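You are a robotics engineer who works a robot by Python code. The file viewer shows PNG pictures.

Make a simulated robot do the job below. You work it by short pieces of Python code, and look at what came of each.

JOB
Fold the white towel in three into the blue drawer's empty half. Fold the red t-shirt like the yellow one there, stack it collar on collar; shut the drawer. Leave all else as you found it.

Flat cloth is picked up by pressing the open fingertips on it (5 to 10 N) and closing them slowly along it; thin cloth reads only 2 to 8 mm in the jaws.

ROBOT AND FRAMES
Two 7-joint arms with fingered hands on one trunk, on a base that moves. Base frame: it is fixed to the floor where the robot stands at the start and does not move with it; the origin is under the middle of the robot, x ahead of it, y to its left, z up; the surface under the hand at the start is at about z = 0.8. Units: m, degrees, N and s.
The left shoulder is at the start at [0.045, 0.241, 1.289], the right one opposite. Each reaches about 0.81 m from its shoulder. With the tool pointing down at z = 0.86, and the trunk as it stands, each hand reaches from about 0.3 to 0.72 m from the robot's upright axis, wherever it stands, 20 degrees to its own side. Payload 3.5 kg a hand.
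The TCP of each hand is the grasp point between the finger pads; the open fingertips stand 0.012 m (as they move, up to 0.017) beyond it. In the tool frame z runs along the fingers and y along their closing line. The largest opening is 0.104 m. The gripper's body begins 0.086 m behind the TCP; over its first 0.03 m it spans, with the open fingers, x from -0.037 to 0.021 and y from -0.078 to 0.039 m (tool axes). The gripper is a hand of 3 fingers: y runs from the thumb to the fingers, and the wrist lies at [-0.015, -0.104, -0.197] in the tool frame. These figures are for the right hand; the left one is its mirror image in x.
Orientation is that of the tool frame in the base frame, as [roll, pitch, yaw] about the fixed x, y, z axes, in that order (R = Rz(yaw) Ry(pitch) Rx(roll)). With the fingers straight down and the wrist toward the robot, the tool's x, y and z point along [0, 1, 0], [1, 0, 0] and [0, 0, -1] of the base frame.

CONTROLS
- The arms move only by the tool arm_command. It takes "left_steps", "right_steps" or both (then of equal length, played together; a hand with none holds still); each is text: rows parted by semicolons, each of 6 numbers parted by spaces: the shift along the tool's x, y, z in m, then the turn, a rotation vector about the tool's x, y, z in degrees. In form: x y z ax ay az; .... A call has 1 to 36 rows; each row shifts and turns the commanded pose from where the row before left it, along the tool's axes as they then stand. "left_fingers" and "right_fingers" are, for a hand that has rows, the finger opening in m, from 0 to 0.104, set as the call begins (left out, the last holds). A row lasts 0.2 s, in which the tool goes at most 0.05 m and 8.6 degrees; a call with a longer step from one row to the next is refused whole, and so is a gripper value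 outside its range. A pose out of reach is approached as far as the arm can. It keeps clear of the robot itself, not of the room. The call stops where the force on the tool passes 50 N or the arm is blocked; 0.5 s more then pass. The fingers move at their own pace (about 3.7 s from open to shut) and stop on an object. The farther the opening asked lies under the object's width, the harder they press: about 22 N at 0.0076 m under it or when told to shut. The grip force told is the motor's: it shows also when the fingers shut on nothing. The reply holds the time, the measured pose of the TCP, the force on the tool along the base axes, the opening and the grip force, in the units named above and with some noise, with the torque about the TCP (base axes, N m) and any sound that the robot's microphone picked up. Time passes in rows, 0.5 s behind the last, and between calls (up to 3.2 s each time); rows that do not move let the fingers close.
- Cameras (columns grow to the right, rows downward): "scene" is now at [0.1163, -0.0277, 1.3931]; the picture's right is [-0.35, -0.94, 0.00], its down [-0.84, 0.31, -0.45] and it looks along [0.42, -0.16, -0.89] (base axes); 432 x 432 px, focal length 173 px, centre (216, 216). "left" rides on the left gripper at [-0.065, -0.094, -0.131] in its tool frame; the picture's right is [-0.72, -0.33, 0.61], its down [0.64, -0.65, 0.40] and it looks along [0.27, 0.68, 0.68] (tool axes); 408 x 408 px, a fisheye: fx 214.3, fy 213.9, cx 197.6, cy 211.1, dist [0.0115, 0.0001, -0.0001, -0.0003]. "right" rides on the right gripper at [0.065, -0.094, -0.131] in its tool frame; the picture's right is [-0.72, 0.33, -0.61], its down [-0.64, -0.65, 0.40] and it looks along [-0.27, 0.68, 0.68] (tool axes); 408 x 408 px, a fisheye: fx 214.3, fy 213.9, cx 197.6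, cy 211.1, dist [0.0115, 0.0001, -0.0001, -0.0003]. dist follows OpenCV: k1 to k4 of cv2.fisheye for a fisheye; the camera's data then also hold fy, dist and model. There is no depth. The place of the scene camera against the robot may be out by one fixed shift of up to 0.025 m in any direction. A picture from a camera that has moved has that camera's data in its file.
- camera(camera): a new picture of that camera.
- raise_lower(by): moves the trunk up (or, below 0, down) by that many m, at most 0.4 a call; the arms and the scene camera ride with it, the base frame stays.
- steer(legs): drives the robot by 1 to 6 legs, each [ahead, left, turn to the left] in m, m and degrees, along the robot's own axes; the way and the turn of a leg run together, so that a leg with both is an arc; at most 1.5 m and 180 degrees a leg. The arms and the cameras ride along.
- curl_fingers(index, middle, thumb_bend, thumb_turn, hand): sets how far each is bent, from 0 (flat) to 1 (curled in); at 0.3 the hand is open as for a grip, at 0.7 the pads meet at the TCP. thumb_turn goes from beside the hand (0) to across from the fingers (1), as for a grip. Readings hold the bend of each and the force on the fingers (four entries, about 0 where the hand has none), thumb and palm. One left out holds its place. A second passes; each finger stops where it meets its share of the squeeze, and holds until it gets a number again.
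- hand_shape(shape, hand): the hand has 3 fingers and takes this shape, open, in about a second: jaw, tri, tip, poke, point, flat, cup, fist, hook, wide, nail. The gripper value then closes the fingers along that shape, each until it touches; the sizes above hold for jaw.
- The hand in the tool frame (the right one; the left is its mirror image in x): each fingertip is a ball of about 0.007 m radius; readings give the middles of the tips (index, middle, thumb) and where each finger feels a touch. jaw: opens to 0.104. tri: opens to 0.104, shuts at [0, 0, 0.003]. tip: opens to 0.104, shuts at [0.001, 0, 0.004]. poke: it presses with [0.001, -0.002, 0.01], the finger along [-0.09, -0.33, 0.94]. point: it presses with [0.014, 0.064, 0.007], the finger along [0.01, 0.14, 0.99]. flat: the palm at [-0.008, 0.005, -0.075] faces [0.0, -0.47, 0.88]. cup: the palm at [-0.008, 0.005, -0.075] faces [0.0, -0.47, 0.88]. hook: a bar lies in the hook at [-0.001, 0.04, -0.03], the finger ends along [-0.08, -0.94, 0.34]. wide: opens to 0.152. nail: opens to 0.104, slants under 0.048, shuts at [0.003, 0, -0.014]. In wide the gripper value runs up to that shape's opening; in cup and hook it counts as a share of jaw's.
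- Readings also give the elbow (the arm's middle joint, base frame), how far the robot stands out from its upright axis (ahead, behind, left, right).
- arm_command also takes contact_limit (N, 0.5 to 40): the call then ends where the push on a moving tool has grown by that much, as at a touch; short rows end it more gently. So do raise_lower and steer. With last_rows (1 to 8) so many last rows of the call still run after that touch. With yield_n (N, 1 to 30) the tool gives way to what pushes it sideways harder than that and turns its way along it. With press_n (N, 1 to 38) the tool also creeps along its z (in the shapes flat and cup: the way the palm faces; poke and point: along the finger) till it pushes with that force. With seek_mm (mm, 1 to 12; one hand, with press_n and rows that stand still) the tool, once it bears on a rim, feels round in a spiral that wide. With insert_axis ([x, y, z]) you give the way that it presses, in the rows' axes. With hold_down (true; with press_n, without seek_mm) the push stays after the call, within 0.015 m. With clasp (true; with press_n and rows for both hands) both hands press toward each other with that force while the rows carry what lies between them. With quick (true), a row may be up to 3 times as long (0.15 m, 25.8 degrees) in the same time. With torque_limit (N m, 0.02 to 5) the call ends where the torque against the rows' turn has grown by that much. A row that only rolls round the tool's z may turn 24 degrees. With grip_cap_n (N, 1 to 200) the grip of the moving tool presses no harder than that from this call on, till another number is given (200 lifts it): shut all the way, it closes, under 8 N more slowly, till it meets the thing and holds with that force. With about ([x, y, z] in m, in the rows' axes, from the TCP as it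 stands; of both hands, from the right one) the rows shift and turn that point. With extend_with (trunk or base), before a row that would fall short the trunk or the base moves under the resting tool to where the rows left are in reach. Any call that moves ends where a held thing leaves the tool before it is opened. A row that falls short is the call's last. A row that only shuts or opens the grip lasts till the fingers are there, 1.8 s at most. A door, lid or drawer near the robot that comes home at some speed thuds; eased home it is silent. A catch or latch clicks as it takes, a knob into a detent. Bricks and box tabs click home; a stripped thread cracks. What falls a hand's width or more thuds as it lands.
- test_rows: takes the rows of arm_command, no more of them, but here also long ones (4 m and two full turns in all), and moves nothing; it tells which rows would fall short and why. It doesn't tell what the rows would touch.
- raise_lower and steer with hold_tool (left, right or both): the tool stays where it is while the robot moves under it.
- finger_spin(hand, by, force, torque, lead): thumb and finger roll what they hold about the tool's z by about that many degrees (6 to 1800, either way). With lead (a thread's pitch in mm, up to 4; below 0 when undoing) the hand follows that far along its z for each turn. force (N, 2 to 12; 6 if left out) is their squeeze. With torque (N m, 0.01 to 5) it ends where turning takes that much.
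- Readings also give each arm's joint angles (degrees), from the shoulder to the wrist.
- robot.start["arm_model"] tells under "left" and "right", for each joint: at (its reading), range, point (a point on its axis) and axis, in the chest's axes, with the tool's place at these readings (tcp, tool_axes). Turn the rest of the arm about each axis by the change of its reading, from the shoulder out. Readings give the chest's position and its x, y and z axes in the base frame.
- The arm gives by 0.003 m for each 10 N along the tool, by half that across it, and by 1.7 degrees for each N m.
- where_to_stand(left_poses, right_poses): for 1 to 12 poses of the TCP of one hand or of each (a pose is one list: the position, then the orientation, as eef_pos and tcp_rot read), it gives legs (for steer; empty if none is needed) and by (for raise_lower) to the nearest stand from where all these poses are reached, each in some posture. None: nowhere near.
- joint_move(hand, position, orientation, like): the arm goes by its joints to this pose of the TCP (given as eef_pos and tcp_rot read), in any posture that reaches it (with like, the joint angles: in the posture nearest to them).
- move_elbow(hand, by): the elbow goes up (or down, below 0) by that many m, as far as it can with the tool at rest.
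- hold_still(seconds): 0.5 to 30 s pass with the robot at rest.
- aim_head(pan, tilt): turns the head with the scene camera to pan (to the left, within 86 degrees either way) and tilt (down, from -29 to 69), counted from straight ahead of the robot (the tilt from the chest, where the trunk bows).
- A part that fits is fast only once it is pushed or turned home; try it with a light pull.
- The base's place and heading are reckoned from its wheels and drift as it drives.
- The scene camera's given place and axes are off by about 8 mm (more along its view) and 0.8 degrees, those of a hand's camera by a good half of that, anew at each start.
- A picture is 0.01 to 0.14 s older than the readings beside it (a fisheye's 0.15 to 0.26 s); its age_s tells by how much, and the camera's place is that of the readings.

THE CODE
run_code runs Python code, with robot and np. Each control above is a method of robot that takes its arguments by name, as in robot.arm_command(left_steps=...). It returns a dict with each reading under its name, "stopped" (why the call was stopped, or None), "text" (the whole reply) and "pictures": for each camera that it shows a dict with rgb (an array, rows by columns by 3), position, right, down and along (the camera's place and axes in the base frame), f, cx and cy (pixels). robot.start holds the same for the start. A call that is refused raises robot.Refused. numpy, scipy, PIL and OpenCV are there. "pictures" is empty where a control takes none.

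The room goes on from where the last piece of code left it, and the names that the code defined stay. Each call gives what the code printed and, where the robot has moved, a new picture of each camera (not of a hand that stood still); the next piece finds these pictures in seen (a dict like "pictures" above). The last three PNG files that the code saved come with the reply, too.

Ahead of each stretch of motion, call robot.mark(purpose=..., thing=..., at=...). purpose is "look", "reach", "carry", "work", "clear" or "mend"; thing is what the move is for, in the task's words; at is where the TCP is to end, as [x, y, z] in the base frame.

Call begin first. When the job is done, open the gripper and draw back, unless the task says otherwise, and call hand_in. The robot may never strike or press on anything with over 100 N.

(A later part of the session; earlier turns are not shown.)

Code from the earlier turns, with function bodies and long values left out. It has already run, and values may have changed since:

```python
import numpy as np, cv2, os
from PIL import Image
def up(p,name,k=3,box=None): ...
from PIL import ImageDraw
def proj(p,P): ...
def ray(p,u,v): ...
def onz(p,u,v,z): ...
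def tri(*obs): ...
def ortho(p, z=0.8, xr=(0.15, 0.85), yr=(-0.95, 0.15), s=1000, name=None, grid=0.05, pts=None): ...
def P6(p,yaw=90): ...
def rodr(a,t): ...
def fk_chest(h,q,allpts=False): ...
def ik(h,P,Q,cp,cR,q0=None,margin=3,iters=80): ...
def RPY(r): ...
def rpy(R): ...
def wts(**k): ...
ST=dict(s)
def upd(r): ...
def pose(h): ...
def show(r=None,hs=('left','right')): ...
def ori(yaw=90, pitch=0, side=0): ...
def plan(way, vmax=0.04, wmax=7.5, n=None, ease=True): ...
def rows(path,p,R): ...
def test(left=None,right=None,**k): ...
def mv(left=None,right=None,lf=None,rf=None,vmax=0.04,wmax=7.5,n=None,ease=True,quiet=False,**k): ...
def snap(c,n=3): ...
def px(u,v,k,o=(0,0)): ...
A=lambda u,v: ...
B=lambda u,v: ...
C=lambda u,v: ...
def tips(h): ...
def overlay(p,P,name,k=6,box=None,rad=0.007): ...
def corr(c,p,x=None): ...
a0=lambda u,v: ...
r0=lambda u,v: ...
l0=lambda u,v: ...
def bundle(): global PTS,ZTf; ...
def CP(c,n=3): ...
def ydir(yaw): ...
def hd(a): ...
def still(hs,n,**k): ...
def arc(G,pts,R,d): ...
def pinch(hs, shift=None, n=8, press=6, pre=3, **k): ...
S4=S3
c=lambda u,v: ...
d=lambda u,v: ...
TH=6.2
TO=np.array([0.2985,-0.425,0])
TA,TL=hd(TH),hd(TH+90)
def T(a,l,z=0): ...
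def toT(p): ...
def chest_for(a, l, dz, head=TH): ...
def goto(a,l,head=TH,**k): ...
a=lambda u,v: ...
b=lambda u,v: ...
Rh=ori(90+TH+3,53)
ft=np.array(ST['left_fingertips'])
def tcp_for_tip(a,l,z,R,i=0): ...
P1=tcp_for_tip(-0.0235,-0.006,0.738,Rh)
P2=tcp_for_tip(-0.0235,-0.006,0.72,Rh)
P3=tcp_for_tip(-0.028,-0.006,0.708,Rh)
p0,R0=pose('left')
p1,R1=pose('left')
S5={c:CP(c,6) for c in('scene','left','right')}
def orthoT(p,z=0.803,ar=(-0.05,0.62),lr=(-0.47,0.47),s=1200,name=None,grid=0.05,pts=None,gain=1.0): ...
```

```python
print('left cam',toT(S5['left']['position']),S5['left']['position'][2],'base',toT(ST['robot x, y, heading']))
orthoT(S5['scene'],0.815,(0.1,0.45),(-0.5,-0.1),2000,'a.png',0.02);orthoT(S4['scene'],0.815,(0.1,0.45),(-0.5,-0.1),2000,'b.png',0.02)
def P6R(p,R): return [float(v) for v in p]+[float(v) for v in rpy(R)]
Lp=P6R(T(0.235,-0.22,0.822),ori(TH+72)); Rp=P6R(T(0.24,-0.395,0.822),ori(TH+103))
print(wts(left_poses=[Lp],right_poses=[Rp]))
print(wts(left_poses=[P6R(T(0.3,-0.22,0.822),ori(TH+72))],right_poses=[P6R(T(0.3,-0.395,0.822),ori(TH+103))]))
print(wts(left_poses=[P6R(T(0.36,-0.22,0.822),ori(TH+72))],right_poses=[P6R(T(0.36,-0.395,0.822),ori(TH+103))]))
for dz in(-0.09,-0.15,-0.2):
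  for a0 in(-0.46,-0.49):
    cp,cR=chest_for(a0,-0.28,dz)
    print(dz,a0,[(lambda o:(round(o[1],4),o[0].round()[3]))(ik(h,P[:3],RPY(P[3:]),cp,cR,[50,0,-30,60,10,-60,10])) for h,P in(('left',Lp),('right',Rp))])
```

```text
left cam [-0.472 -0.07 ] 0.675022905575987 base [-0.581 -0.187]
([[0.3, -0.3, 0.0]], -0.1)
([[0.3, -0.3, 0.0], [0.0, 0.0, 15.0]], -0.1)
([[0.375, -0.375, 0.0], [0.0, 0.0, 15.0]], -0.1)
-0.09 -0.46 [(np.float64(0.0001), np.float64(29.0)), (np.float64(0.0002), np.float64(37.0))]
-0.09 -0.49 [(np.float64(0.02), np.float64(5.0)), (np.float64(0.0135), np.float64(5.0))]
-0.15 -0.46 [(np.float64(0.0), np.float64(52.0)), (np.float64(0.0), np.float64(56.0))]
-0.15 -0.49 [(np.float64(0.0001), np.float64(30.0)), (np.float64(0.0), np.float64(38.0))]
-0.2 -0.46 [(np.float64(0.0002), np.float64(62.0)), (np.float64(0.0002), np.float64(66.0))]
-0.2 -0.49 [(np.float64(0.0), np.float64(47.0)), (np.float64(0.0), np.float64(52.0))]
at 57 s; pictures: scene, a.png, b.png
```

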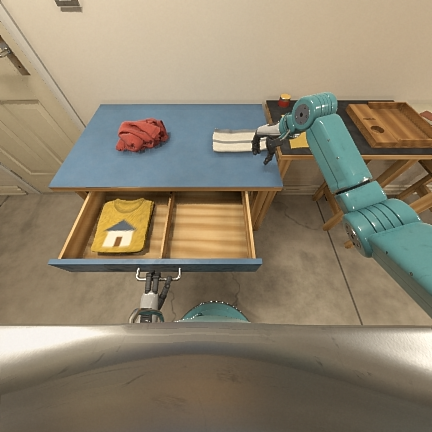

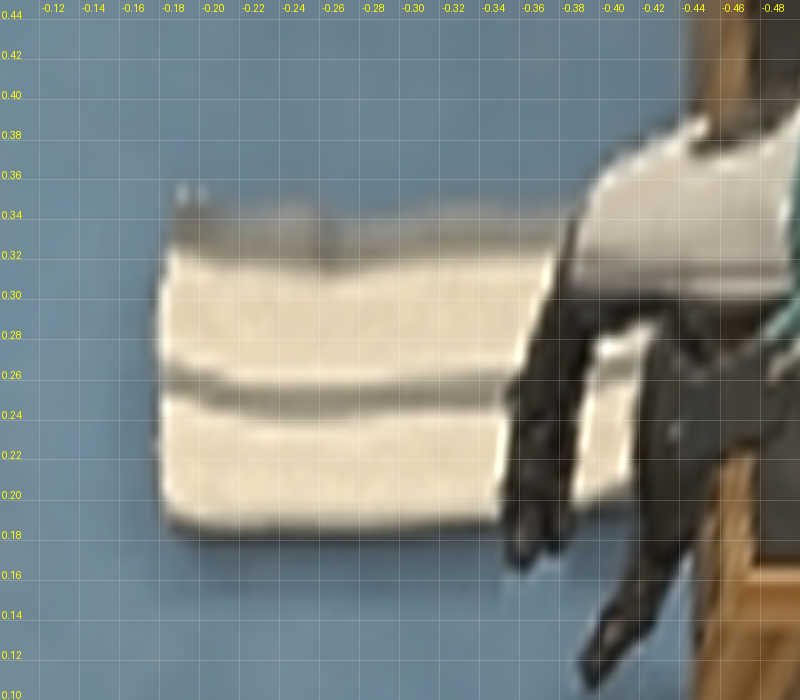

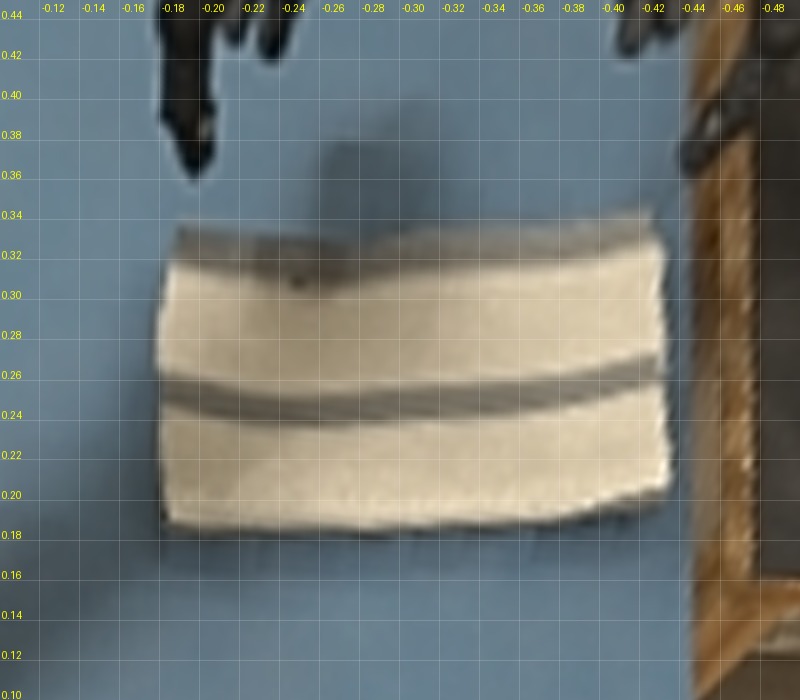

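```python
p1,R1=pose('left')
robot.mark(purpose='clear',thing='blue drawer, handle',at=[float(v) for v in T(-0.22,-0.05,0.88)])
L=[(p1+0.006*TA+[0,0,0.004],R1),(p1+0.007*TA+[0,0,0.03],R1),(p1-0.002*TA+[0,0,0.075],R1),(p1+0.015*TA+[0,0,0.15],ori(TH+90,35)),(T(-0.18,-0.05,0.90),ori(TH+80,12))]
test(left=L,vmax=0.025)
r=mv(left=L[:2],vmax=0.012,quiet=True); show(r,('left',))
if not r['stopped']: r=mv(left=L[2:],vmax=0.035)
r=upd(robot.hand_shape(shape='jaw',hand='left')); show(r,('left',))
S6={c:CP(c,4) for c in('scene','left','right')}
up(S6['left'],'a.png',2.5)
```

```text
15 rows: left hand would fall short: row 10, 11, 12, 13, 14, 15 (row 10: joint 4 at its end (1 is at the shoulder); short by 0.021 m and 3.0 degrees; another posture of the arm reaches the last pose; with extend_with the robot looks for a place from which the rows are in reach)
left fingertips at the last pose, as now bent (base frame): [[0.147, -0.504, 0.926], [0.153, -0.486, 0.92], [0.154, -0.546, 0.954]]
  | left joints allow a turn about the tool's z of: [140.0, -80.0]
L [-0.0188, -0.4568, 0.7] [126.7, 0.1, 99.2] F [-1.8, -1.3, -1.3] w 0.0401 g 0.0 el [-0.366, -0.345, 0.946] q [-25.4, 22.7, -40.5, 85.3, -125.0, -65.0, 139.5]
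t 59.1 base [-0.2589, -0.6735, 6.2] chest [-0.2137, -0.6703, 1.1997] pitch 7.6
  | left hand out of reach, approached as far as the arm can: row 6 (row 6: joint 4 at its end (1 is at the shoulder); short by 0.009 m and 2.0 degrees)
  | left joints allow a turn about the tool's z of: [0.0, -10.0]
L [0.0148, -0.4592, 0.8456] [151.2, -0.4, 93.7] F [-0.8, -0.6, -0.6] w 0.0401 g 0.1 el [-0.404, -0.303, 0.994] q [-37.9, 31.1, -26.1, 143.8, -52.4, -44.2, 60.7]
t 60.8 base [-0.2589, -0.6736, 6.2] chest [-0.2139, -0.6702, 1.2004] pitch 7.6
L [0.015, -0.4594, 0.8458] [151.2, -0.4, 93.7] F [-0.6, -0.1, -0.5] w 0.0969 g 0.0 el [-0.404, -0.303, 0.994] q [-37.9, 31.1, -26.1, 143.8, -52.4, -44.2, 60.8]
t 61.7 base [-0.2589, -0.6735, 6.2] chest [-0.214, -0.6703, 1.2005] pitch 7.6
at 62 s; pictures: scene, left, a.png
```

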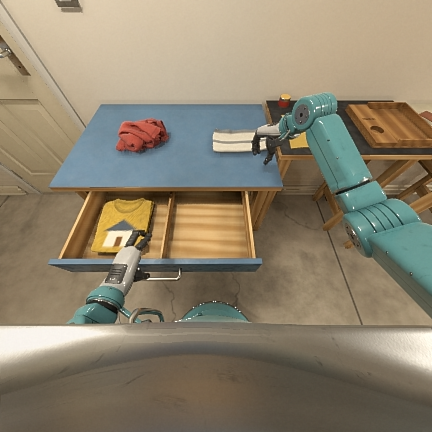

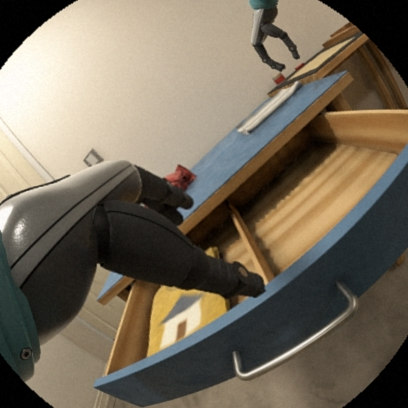

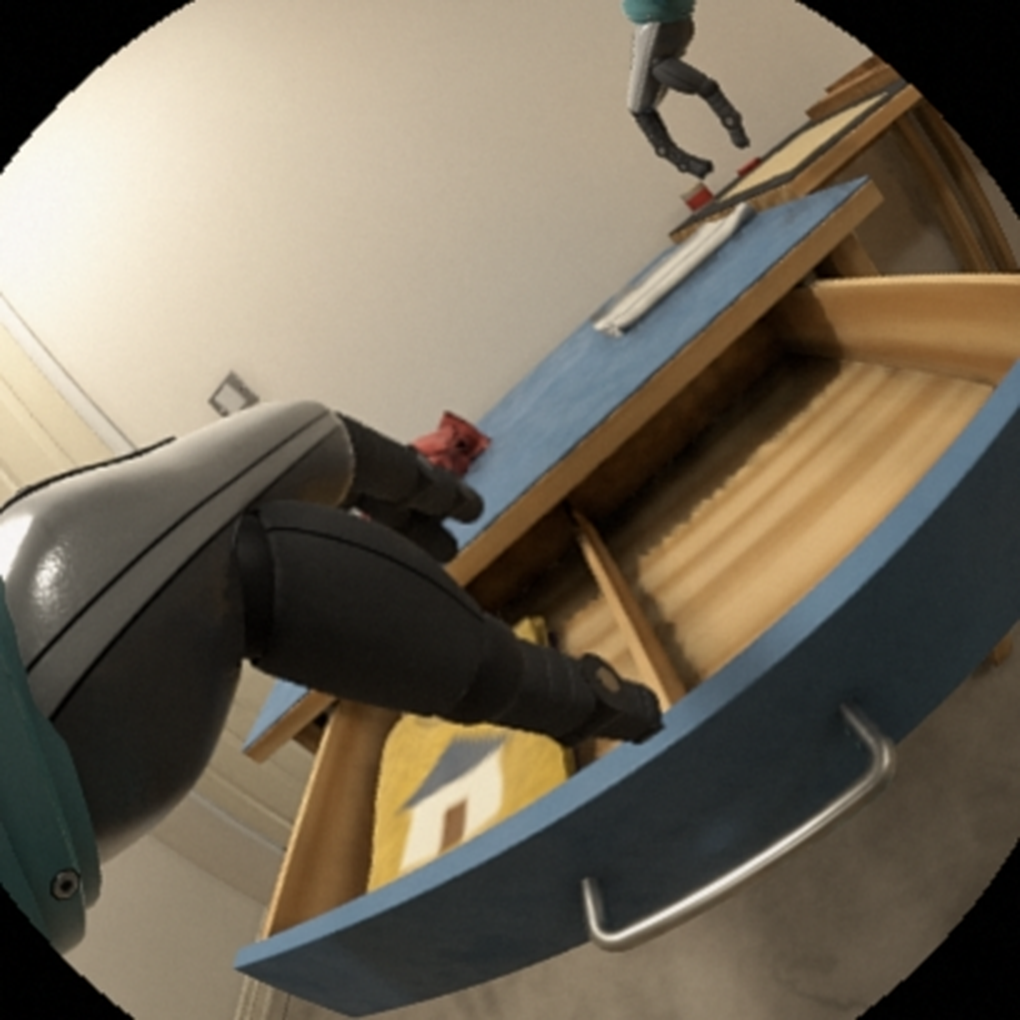

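```python
_mv=mv
def mv(left=None,right=None,force=False,**k):
    if not force:
        way={h:w for h,w in(('left',left),('right',right)) if w}
        pl=plan(way,k.get('vmax',0.04),k.get('wmax',7.5),k.get('n'),k.get('ease',True))
        t=robot.test_rows(**{h+'_steps':rows(pl[h][:36],*pose(h)) for h in pl})
        if 'every row is in reach' not in t['text']: raise RuntimeError('not moved: '+t['text'][:500])
    return _mv(left=left,right=right,**k)
Rl,Rr=ori(TH+76,9),ori(TH+102,9)
def from_thumb(a,l,z,R,w): return T(a,l,z)-R@np.array([0,-(w/2+0.0075),0.002])
gl=from_thumb(0.181,-0.212,0.809,Rl,0.055); gr=from_thumb(0.188,-0.402,0.809,Rr,0.055); print(toT(gl),toT(gr),gl,gr)
D=0.126*TA-0.103*TL
robot.mark(purpose='reach',thing='white towel, folded',at=[float(v) for v in gr])
pr_,_=pose('right')
r=mv(left=[(T(-0.12,-0.04,0.915),ori(TH+82,15)),(gl-D+[0,0,0.13],Rl)],right=[((pr_+gr-D+[0,0,0.13])/2,ori(TH+110,4)),(gr-D+[0,0,0.13],Rr)],lf=0.055,rf=0.055)
goto(-0.455,-0.29)
r=upd(robot.raise_lower(by=-0.06)); show(r)
S6={c:CP(c,4) for c in('scene','left','right')}
orthoT(S6['left'],0.812,(0.12,0.4),(-0.48,-0.12),2500,'a.png',0.02,pts=tips('left'));orthoT(S6['right'],0.812,(0.12,0.4),(-0.48,-0.12),2500,'b.png',0.02,pts=tips('right'))
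up(S6['scene'],'c.png',4,(0,140,300,340))
```

```text
[ 0.214 -0.22 ] [ 0.222 -0.395] [ 0.53527647 -0.62086122  0.81645058] [ 0.56135858 -0.79364539  0.81645058]
Traceback (most recent call last):
  File "code34", line 16, in <module>
    r=mv(left=[(T(-0.12,-0.04,0.915),ori(TH+82,15)),(gl-D+[0,0,0.13],Rl)],right=[((pr_+gr-D+[0,0,0.13])/2,ori(TH+110,4)),(gr-D+[0,0,0.13],Rr)],lf=0.055,rf=0.055)
  File "code34", line 8, in mv
    if 'every row is in reach' not in t['text']: raise RuntimeError('not moved: '+t['text'][:500])
                                                 ^^^^^^^^^^^^^^^^^^^^^^^^^^^^^^^^^^^^^^^^^^^^^^^^^
RuntimeError: not moved: left hand would fall short: row 1, 2, 3, 4, 5, 6 (row 1: joint 4 at its end (1 is at the shoulder); short by 0.019 m and 2.0 degrees; another posture of the arm reaches the last pose; with extend_with the robot looks for a place from which the rows are in reach)
left fingertips at the last pose, as now bent (base frame): [[0.453, -0.547, 0.951], [0.458, -0.531, 0.951], [0.344, -0.53, 0.934]]
right fingertips at the last pose, as now bent (base frame): [[0.45, -0.691, 0.947], [0.456, -0.707, 0.94
at 62 s; pictures: scene
```

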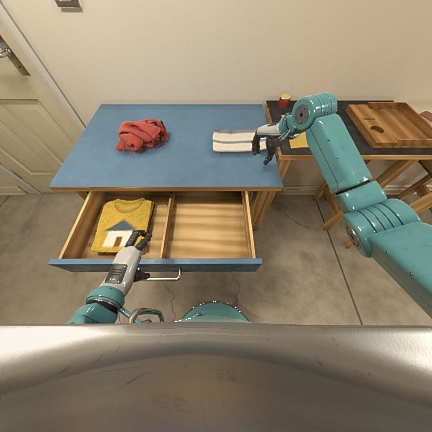

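```python
pr_,_=pose('right'); e=gr-D+[0,0,0.13]
r=mv(left=[(T(-0.21,-0.015,0.848),ori(TH+87,28)),(T(-0.07,-0.06,0.89),ori(TH+82,19)),(gl-D+[0,0,0.13],Rl)],right=[(pr_*.8+e*.2,ori(TH+114,2)),(pr_*.45+e*.55,ori(TH+109,5)),(e,Rr)],lf=0.055,rf=0.055)
goto(-0.455,-0.29)
r=upd(robot.raise_lower(by=-0.06)); show(r)
S6={c:CP(c,4) for c in('scene','left','right')}
orthoT(S6['left'],0.812,(0.12,0.4),(-0.48,-0.12),2500,'a.png',0.02,pts=tips('left'));orthoT(S6['right'],0.812,(0.12,0.4),(-0.48,-0.12),2500,'b.png',0.02,pts=tips('right'))
up(S6['scene'],'c.png',4,(0,140,300,340))
```

```text
| left joints allow a turn about the tool's z of: [60.0, -80.0]
  | right joints allow a turn about the tool's z of: [80.0, -60.0]
L [0.3982, -0.5332, 0.9463] [170.9, -0.1, 82.2] F [-0.9, -0.4, -0.4] w 0.0549 g 0.2 el [0.032, -0.376, 1.037] q [61.2, 8.4, -39.3, 74.3, 20.7, -70.3, 23.3]
R [0.4247, -0.7052, 0.9466] [171.1, 0.1, 108.0] F [-0.5, -0.1, 0.3] w 0.0524 g 0.1 el [0.085, -0.912, 1.034] q [60.1, 9.0, -34.4, 73.6, 19.7, -70.7, 19.7]
t 64.7 base [-0.2589, -0.6735, 6.2] chest [-0.2141, -0.6702, 1.2004] pitch 7.6
L [0.5312, -0.6233, 0.9464] [170.8, -0.1, 82.1] F [-0.6, -0.3, -0.5] w 0.0549 g 0.0 el [0.165, -0.466, 1.037] q [61.2, 8.4, -39.3, 74.3, 20.5, -70.2, 23.4]
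R [0.5575, -0.7948, 0.9469] [171.1, 0.1, 108.0] F [0.2, -0.5, -0.5] w 0.0524 g 0.0 el [0.218, -1.001, 1.034] q [60.1, 8.9, -34.4, 73.4, 19.7, -70.6, 19.7]
t 66.6 base [-0.1242, -0.7651, 5.6] chest [-0.0816, -0.7593, 1.2005] pitch 7.6
base in table frame [-0.457 -0.292]
L [0.5314, -0.6236, 0.8871] [170.6, 0.0, 82.1] F [-0.5, -0.1, -0.6] w 0.0549 g 0.0 el [0.167, -0.489, 0.947] q [57.0, 3.2, -28.5, 81.1, 12.3, -75.8, 16.3]
R [0.5575, -0.7948, 0.8878] [170.9, 0.0, 108.0] F [0.5, 0.0, -0.3] w 0.0524 g 0.1 el [0.219, -0.983, 0.948] q [57.0, 4.7, -25.4, 80.4, 12.8, -75.8, 14.3]
t 68.0 base [-0.124, -0.7653, 5.6] chest [-0.0622, -0.7578, 1.1408] pitch 10.7
at 68 s; pictures: scene, right, left, a.png, b.png, c.png
```

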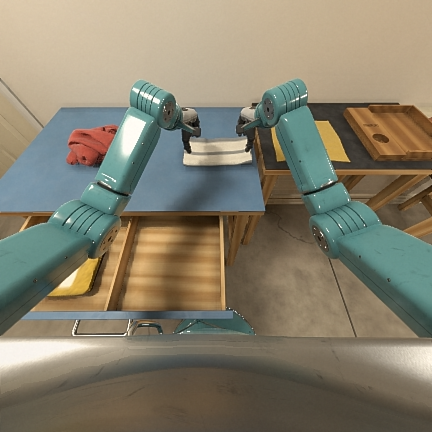

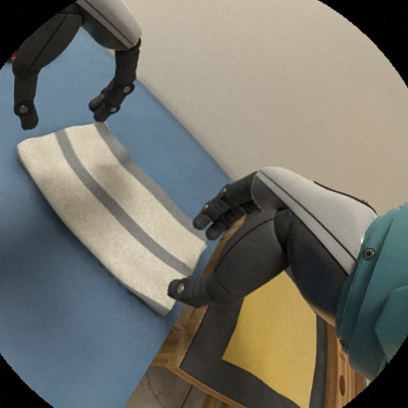

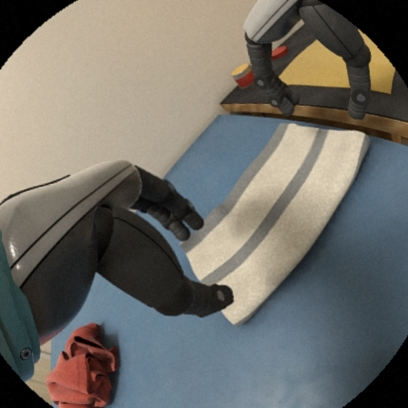

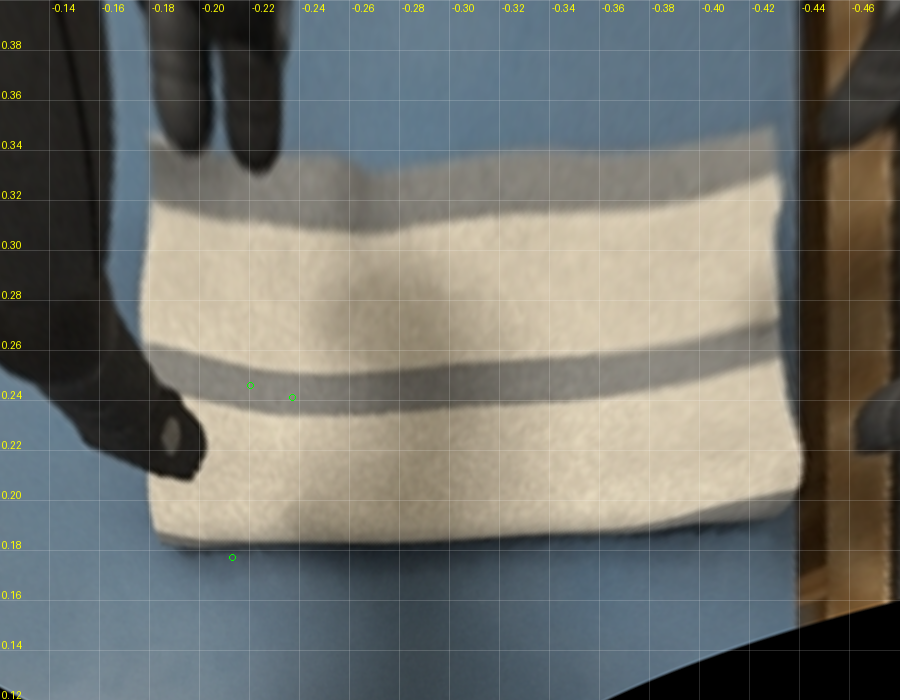

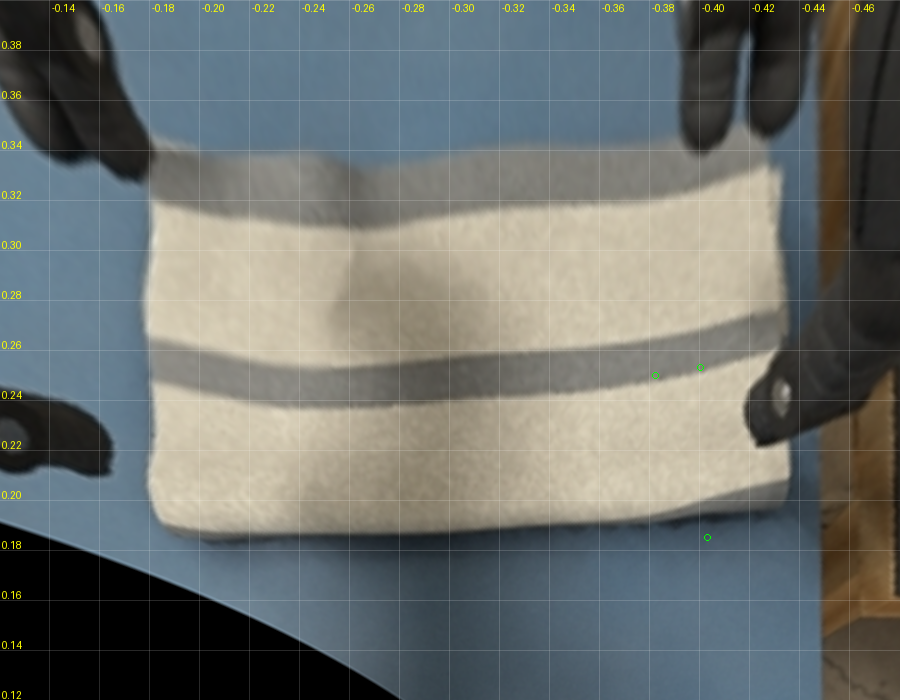

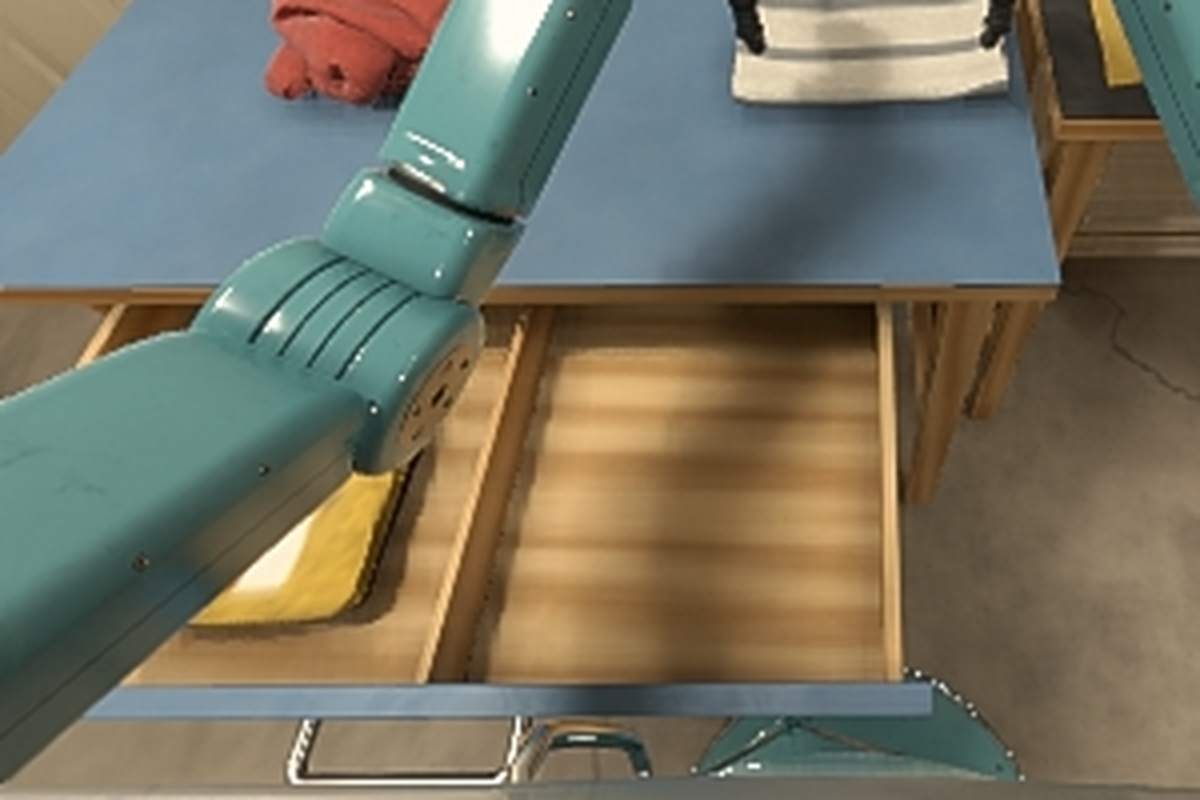

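```python
pl_,_=pose('left'); pr_,_=pose('right')
gl=pl_+0.004*TA+0.002*TL; gr=pr_+0.006*TA
mv(left=[([gl[0],gl[1],0.824],Rl)],right=[([gr[0],gr[1],0.824],Rr)],vmax=0.02,quiet=True)
r=still(('left','right'),4,press_n=8); show(r); print(tips('left').round(3),tips('right').round(3))
robot.mark(purpose='carry',thing='white towel, folded',at=[float(v) for v in T(-0.2,-0.255,0.70)])
pinch(('left','right'),n=12,press=8,pre=0)
GL,_=pose('left'); GR,_=pose('right')
r=mv(left=[(GL-0.02*TA+[0,0,0.04],Rl)],right=[(GR-0.02*TA+[0,0,0.04],Rr)],vmax=0.012)
S7={c:CP(c) for c in('scene','left','right')}
up(S7['left'],'a.png',3,(100,0,408,400)); up(S7['right'],'b.png',3,(0,0,300,400)); up(S7['scene'],'c.png',8,(160,110,280,200))
```

```text
| left joints allow a turn about the tool's z of: [70.0, -80.0]
  | right joints allow a turn about the tool's z of: [80.0, -60.0]
L [0.5366, -0.6215, 0.8173] [171.3, 0.0, 82.1] F [-2.3, 0.6, 9.2] w 0.0553 g 0.0 el [0.159, -0.474, 0.94] q [55.6, 6.9, -36.6, 72.9, 15.0, -63.6, 21.2]
R [0.5648, -0.7938, 0.8189] [170.9, 0.0, 108.0] F [-1.3, -0.6, 7.0] w 0.0545 g 0.0 el [0.217, -1.007, 0.946] q [56.8, 10.1, -37.3, 72.0, 17.4, -62.1, 22.0]
t 70.7 base [-0.1239, -0.7653, 5.6] chest [-0.0633, -0.7578, 1.1411] pitch 10.6
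[[ 0.569 -0.632  0.818]
 [ 0.572 -0.615  0.819]
 [ 0.502 -0.616  0.809]] [[ 0.596 -0.777  0.821]
 [ 0.6   -0.794  0.82 ]
 [ 0.533 -0.804  0.81 ]]
  | left joints allow a turn about the tool's z of: [60.0, -80.0]
  | right joints allow a turn about the tool's z of: [80.0, -60.0]
L [0.5386, -0.6239, 0.8169] [170.3, 0.1, 82.0] F [1.9, -2.9, 8.2] w 0.0103 g 22.4 el [0.158, -0.475, 0.938] q [55.2, 6.8, -36.7, 72.9, 14.4, -62.4, 21.5]
R [0.5658, -0.7919, 0.819] [170.6, 0.0, 108.3] F [0.5, 1.4, 8.7] w 0.0068 g 21.9 el [0.217, -1.006, 0.946] q [56.9, 9.9, -37.4, 71.8, 17.4, -61.7, 21.8]
t 75.5 base [-0.1239, -0.7653, 5.6] chest [-0.063, -0.7579, 1.141] pitch 10.6
  | left joints allow a turn about the tool's z of: [80.0, -90.0]
  | right joints allow a turn about the tool's z of: [90.0, -80.0]
L [0.5186, -0.6233, 0.8496] [171.8, 0.0, 82.5] F [-0.1, -1.2, -0.5] w 0.0067 g 22.4 el [0.16, -0.456, 0.946] q [57.0, 10.5, -39.6, 82.1, 17.4, -71.4, 25.9]
R [0.546, -0.7959, 0.8525] [171.7, 0.1, 108.1] F [-0.4, 0.3, -0.4] w 0.0042 g 22.0 el [0.217, -1.017, 0.946] q [56.7, 11.9, -36.4, 81.5, 18.2, -71.0, 23.3]
t 77.2 base [-0.1239, -0.7653, 5.6] chest [-0.0616, -0.7578, 1.1406] pitch 10.7
at 77 s; pictures: scene, right, left, a.png, b.png, c.png
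```

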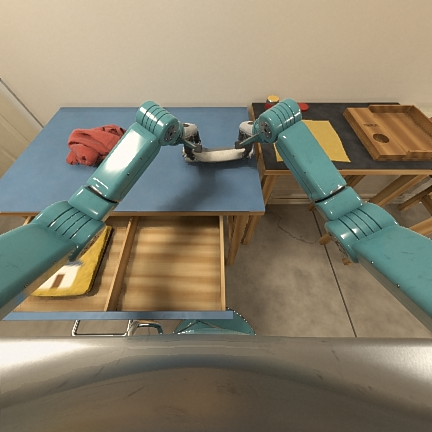

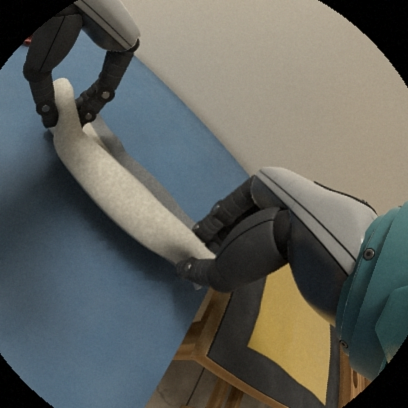

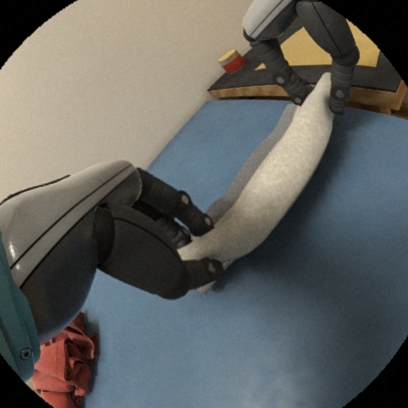

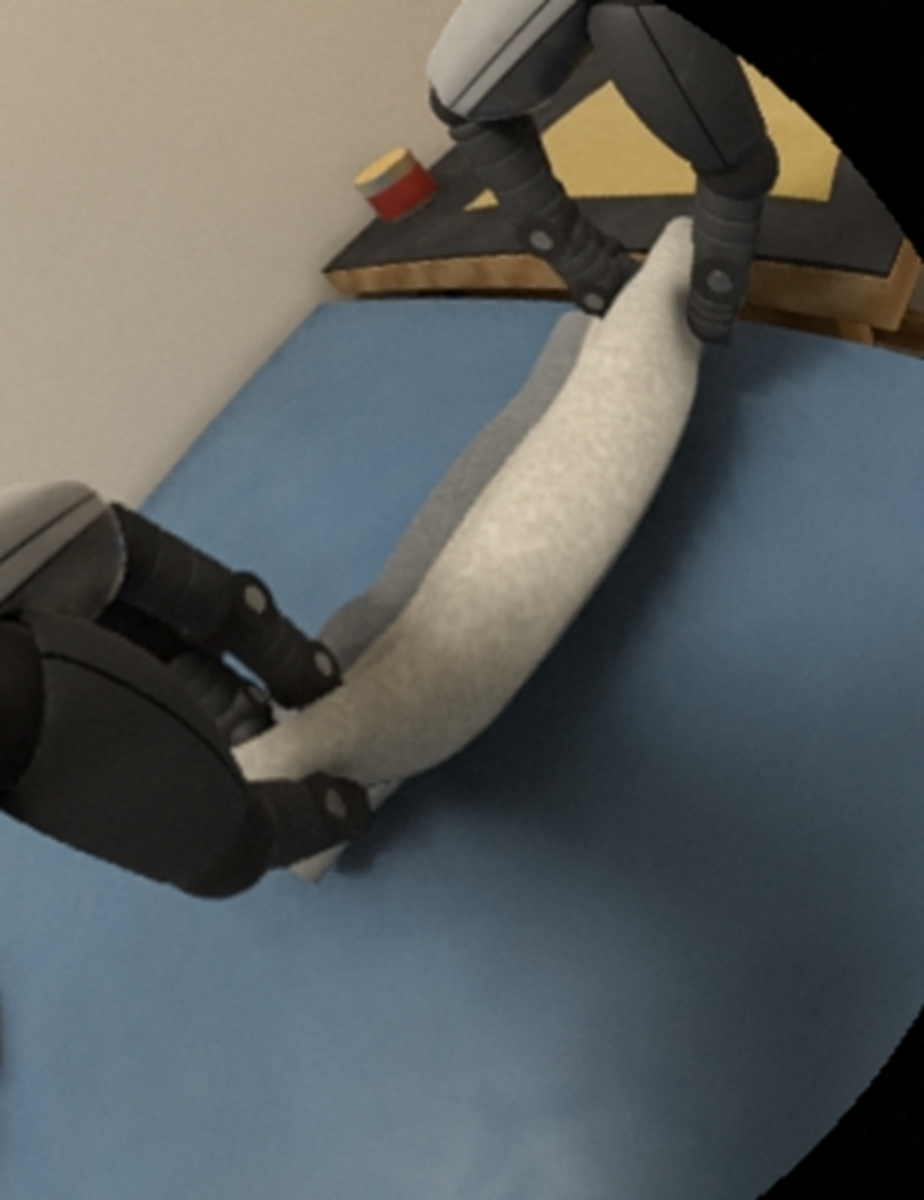

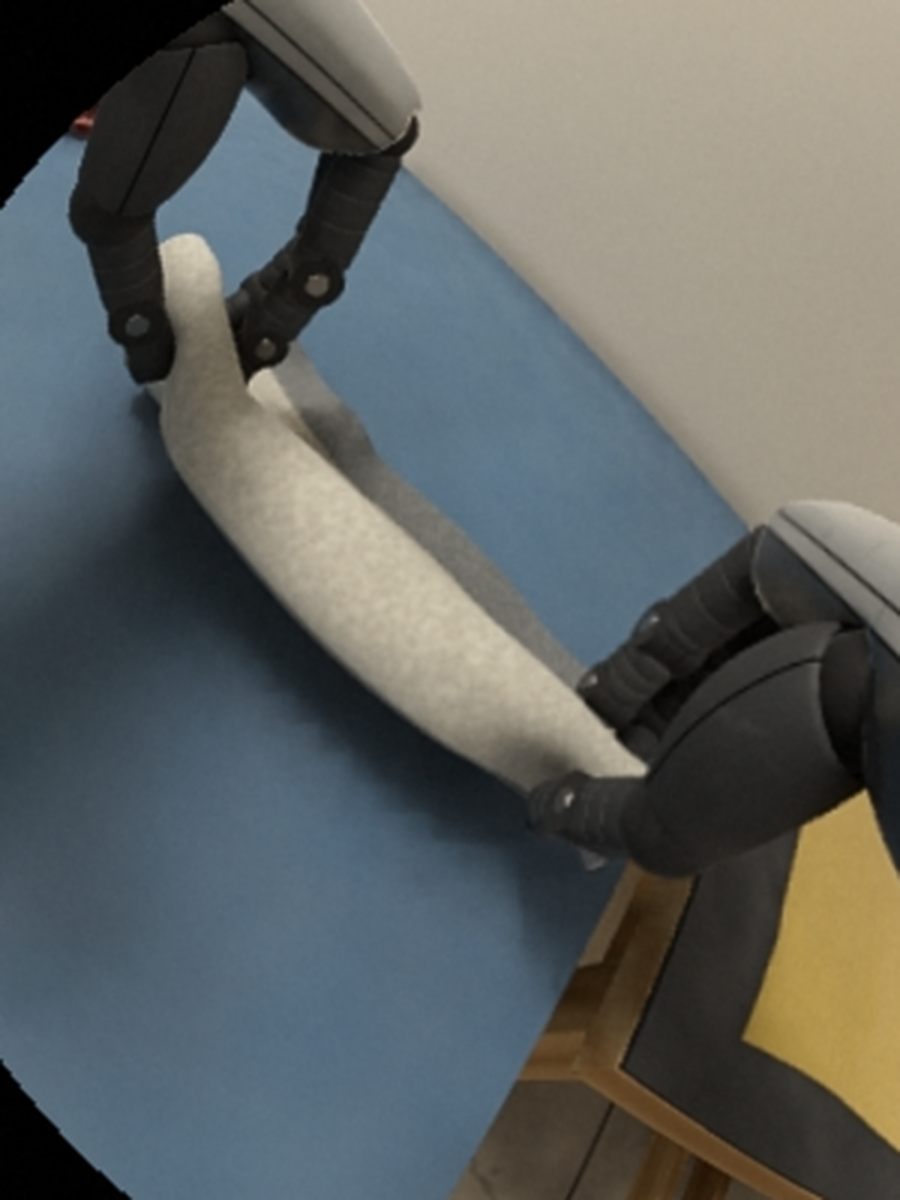

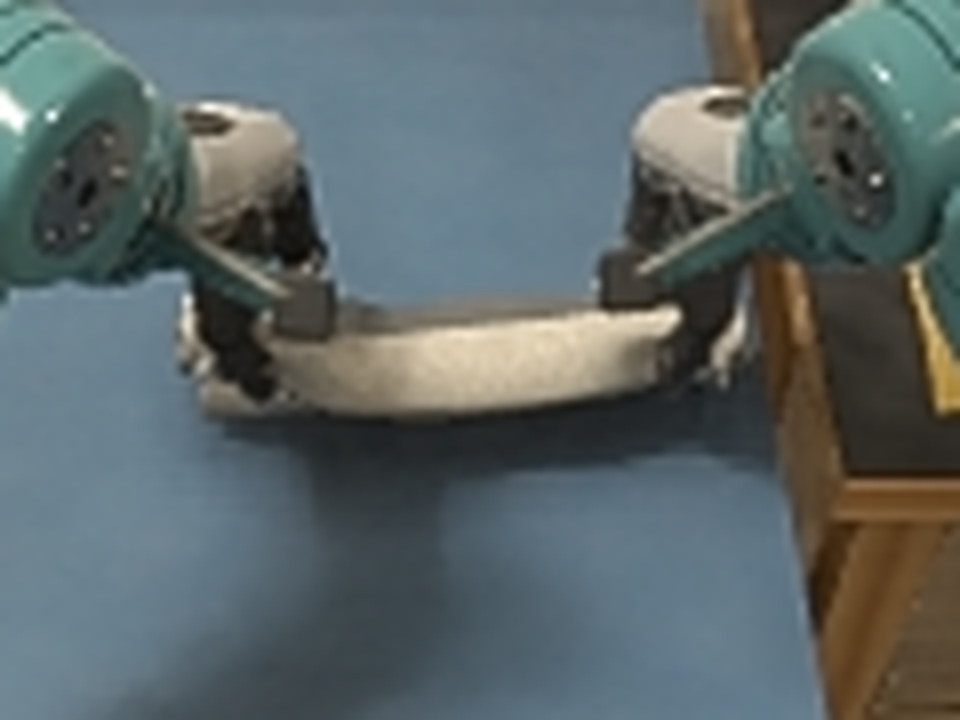

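```python
pl_,_=pose('left'); pr_,_=pose('right')
d=-0.09*TA+0.012*TL+[0,0,0.05]
r=mv(left=[(pl_+d+0.003*TL,Rl)],right=[(pr_+d-0.003*TL,Rr)],vmax=0.02,quiet=True)
goto(-0.62,-0.16)
print(toT(pose('left')[0]),toT(pose('right')[0]))
S7={c:CP(c) for c in('scene','left','right')}
up(S7['left'],'a.png',2.5); up(S7['right'],'b.png',2.5); orthoT(S7['scene'],0.68,(-0.35,0.2),(-0.4,0.4),1500,'c.png',pts=[pose('left')[0],pose('right')[0]]);
```

```text
L [0.252, -0.503, 0.9003] [171.0, 0.0, 83.0] F [0.5, -4.7, -0.6] w 0.0063 g 21.9 el [-0.045, -0.304, 0.93] q [51.3, 18.4, -39.3, 111.5, 18.2, -89.5, 33.6]
R [0.2813, -0.6786, 0.903] [170.8, -0.1, 108.8] F [-1.4, 4.4, -0.2] w 0.0017 g 21.8 el [0.024, -0.925, 0.925] q [50.3, 15.8, -36.0, 109.8, 16.2, -89.9, 30.7]
t 81.1 base [-0.3014, -0.6563, 6.4] chest [-0.2351, -0.6457, 1.1406] pitch 10.7
base in table frame [-0.621 -0.165]
[-0.055 -0.073] [-0.044 -0.25 ]
at 81 s; pictures: scene, right, left, a.png, b.png, c.png
```

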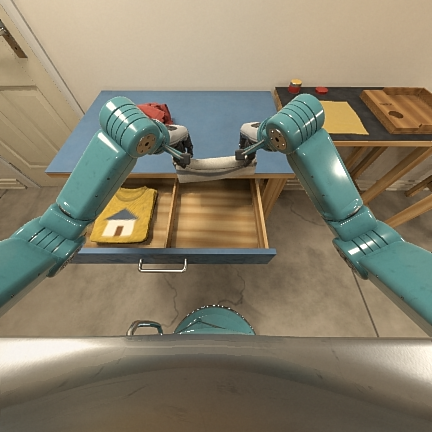

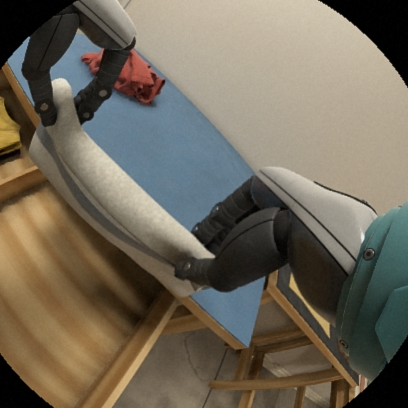

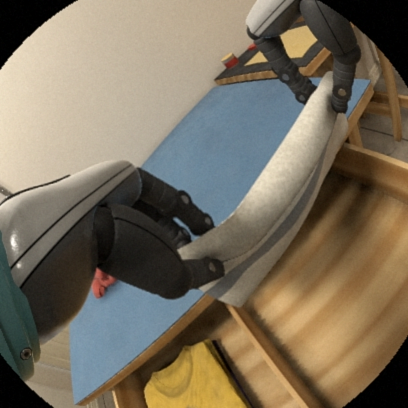

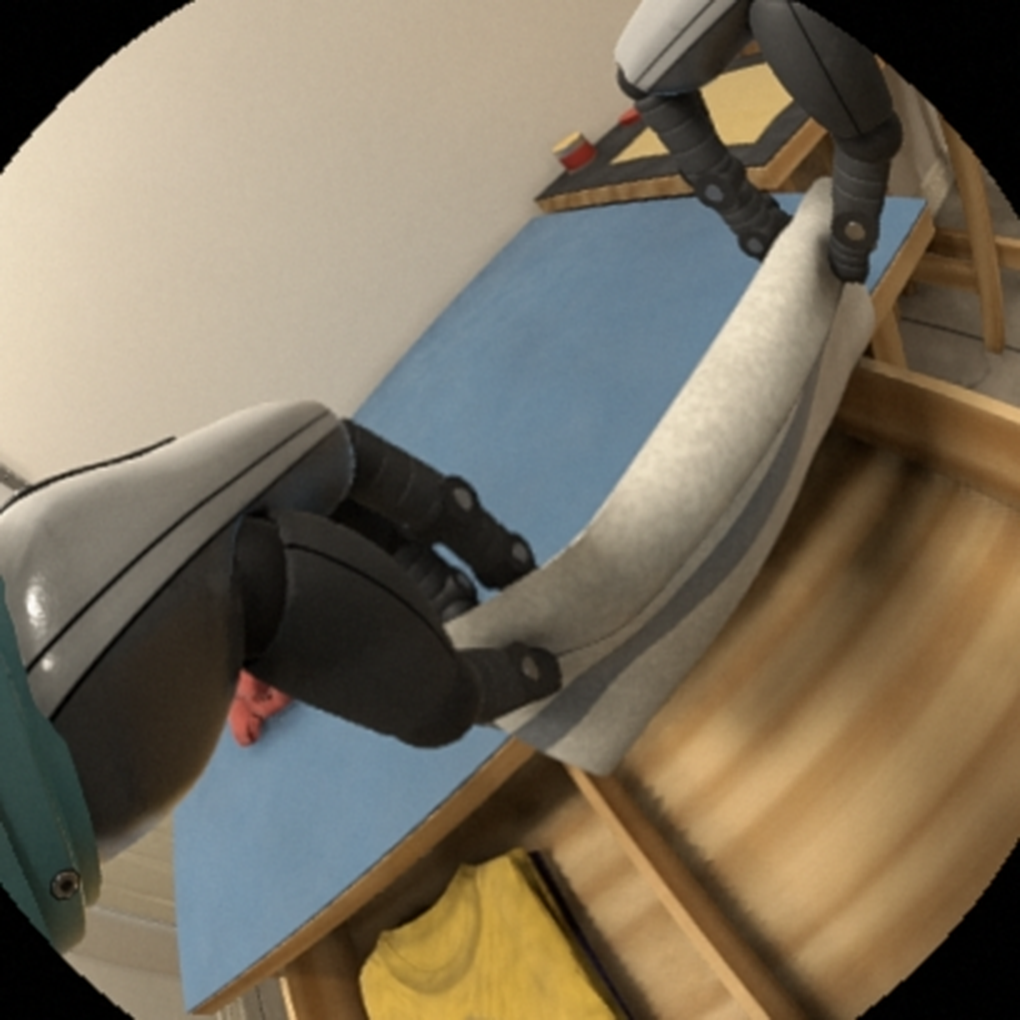

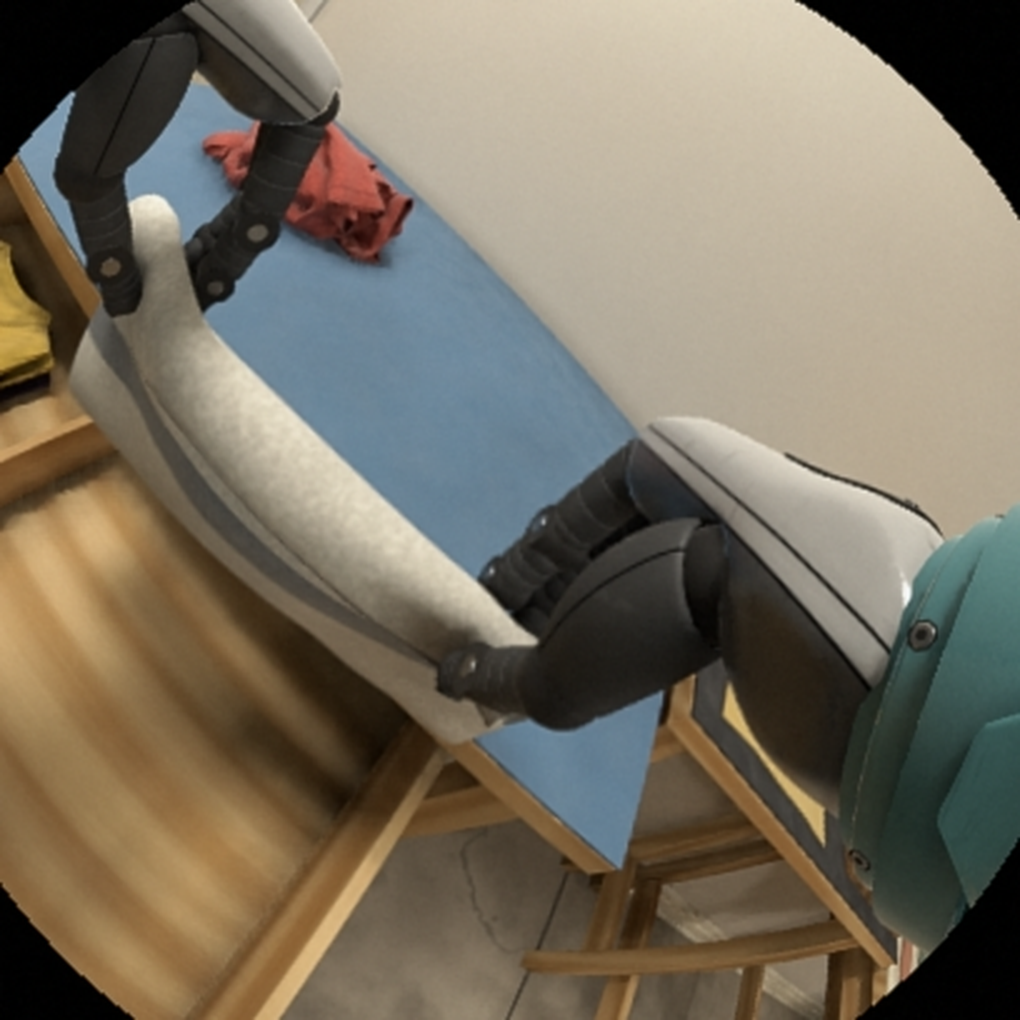

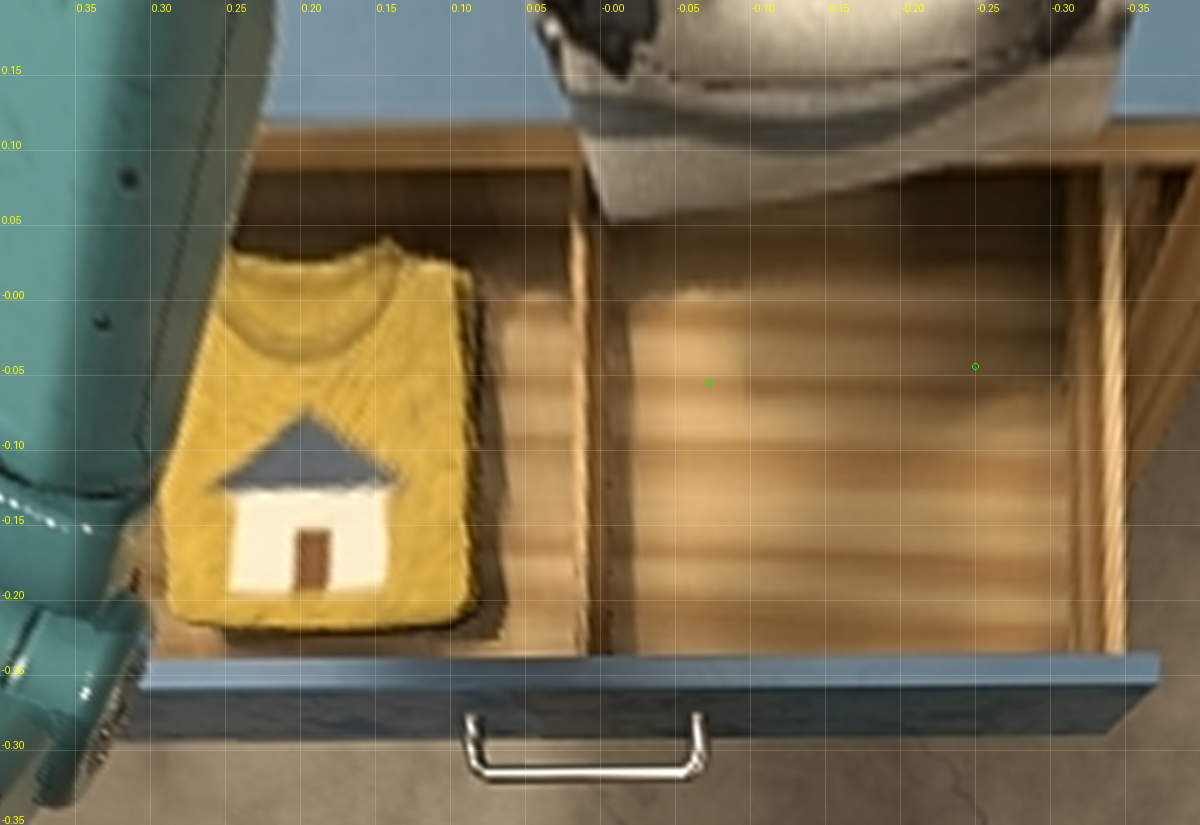

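```python
def two(pts,ll,lr,da=0.0): return [(T(a,ll,z),Rl) for a,z in pts],[(T(a+da,lr,z),Rr) for a,z in pts]
L,Rr_=two([(-0.09,0.865),(-0.105,0.79),(-0.135,0.742),(-0.165,0.715)],-0.0745,-0.2455,0.005)
r=mv(left=L,right=Rr_,vmax=0.022)
L,Rr_=two([(-0.18,0.69)],-0.0745,-0.2455,0.005)
r=mv(left=L,right=Rr_,vmax=0.006,contact_limit=3.5)
print(tips('left').round(3),tips('right').round(3))
S7={c:CP(c) for c in('scene','left','right')}
up(S7['left'],'a.png',2.5); up(S7['right'],'b.png',2.5); orthoT(S7['scene'],0.69,(-0.35,0.2),(-0.4,0.4),1500,'c.png');
```

```text
| left joints allow a turn about the tool's z of: [250.0, -60.0]
  | right joints allow a turn about the tool's z of: [50.0, -250.0]
L [0.1419, -0.5165, 0.7149] [171.1, -0.1, 82.1] F [-0.2, -0.3, -0.4] w 0.0063 g 22.2 el [-0.183, -0.285, 0.865] q [21.7, 25.9, -48.9, 115.1, -4.8, -66.3, 43.8]
R [0.165, -0.6861, 0.7146] [171.1, -0.1, 108.2] F [0.2, -0.5, 0.3] w 0.0017 g 22.4 el [-0.113, -0.972, 0.857] q [19.9, 22.9, -46.2, 114.2, -7.0, -67.5, 42.8]
t 85.6 base [-0.3019, -0.656, 6.4] chest [-0.2351, -0.6456, 1.1403] pitch 10.7
STOPPED: stopped in row 7 (left hand): the force on the tool changed by as much as was asked; the commanded pose now lies on the row's line, as far along as the tool got
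  | left joints allow a turn about the tool's z of: [260.0, -60.0]
  | right joints allow a turn about the tool's z of: [50.0, -250.0]
  | stopped in row 7 (left hand): the force on the tool changed by as much as was asked; the commanded pose now lies on the row's line, as far along as the tool got
L [0.1313, -0.5181, 0.6976] [171.0, -0.1, 82.1] F [-0.4, -0.4, 2.2] w 0.0061 g 22.0 el [-0.196, -0.286, 0.862] q [19.2, 25.9, -49.4, 113.7, -7.5, -63.6, 44.9]
R [0.1551, -0.6872, 0.6982] [171.1, -0.1, 108.2] F [0.0, -0.1, 0.7] w 0.0015 g 22.2 el [-0.124, -0.974, 0.855] q [17.6, 22.9, -46.7, 112.9, -9.3, -64.8, 43.9]
t 87.5 base [-0.301, -0.6547, 6.4] chest [-0.2355, -0.6457, 1.1403] pitch 10.7
[[ 0.138 -0.533  0.695]
 [ 0.144 -0.51   0.695]
 [ 0.118 -0.519  0.692]] [[ 0.161 -0.681  0.695]
 [ 0.166 -0.697  0.696]
 [ 0.139 -0.692  0.692]]
at 87 s; pictures: scene, right, left, a.png, b.png, c.png
```

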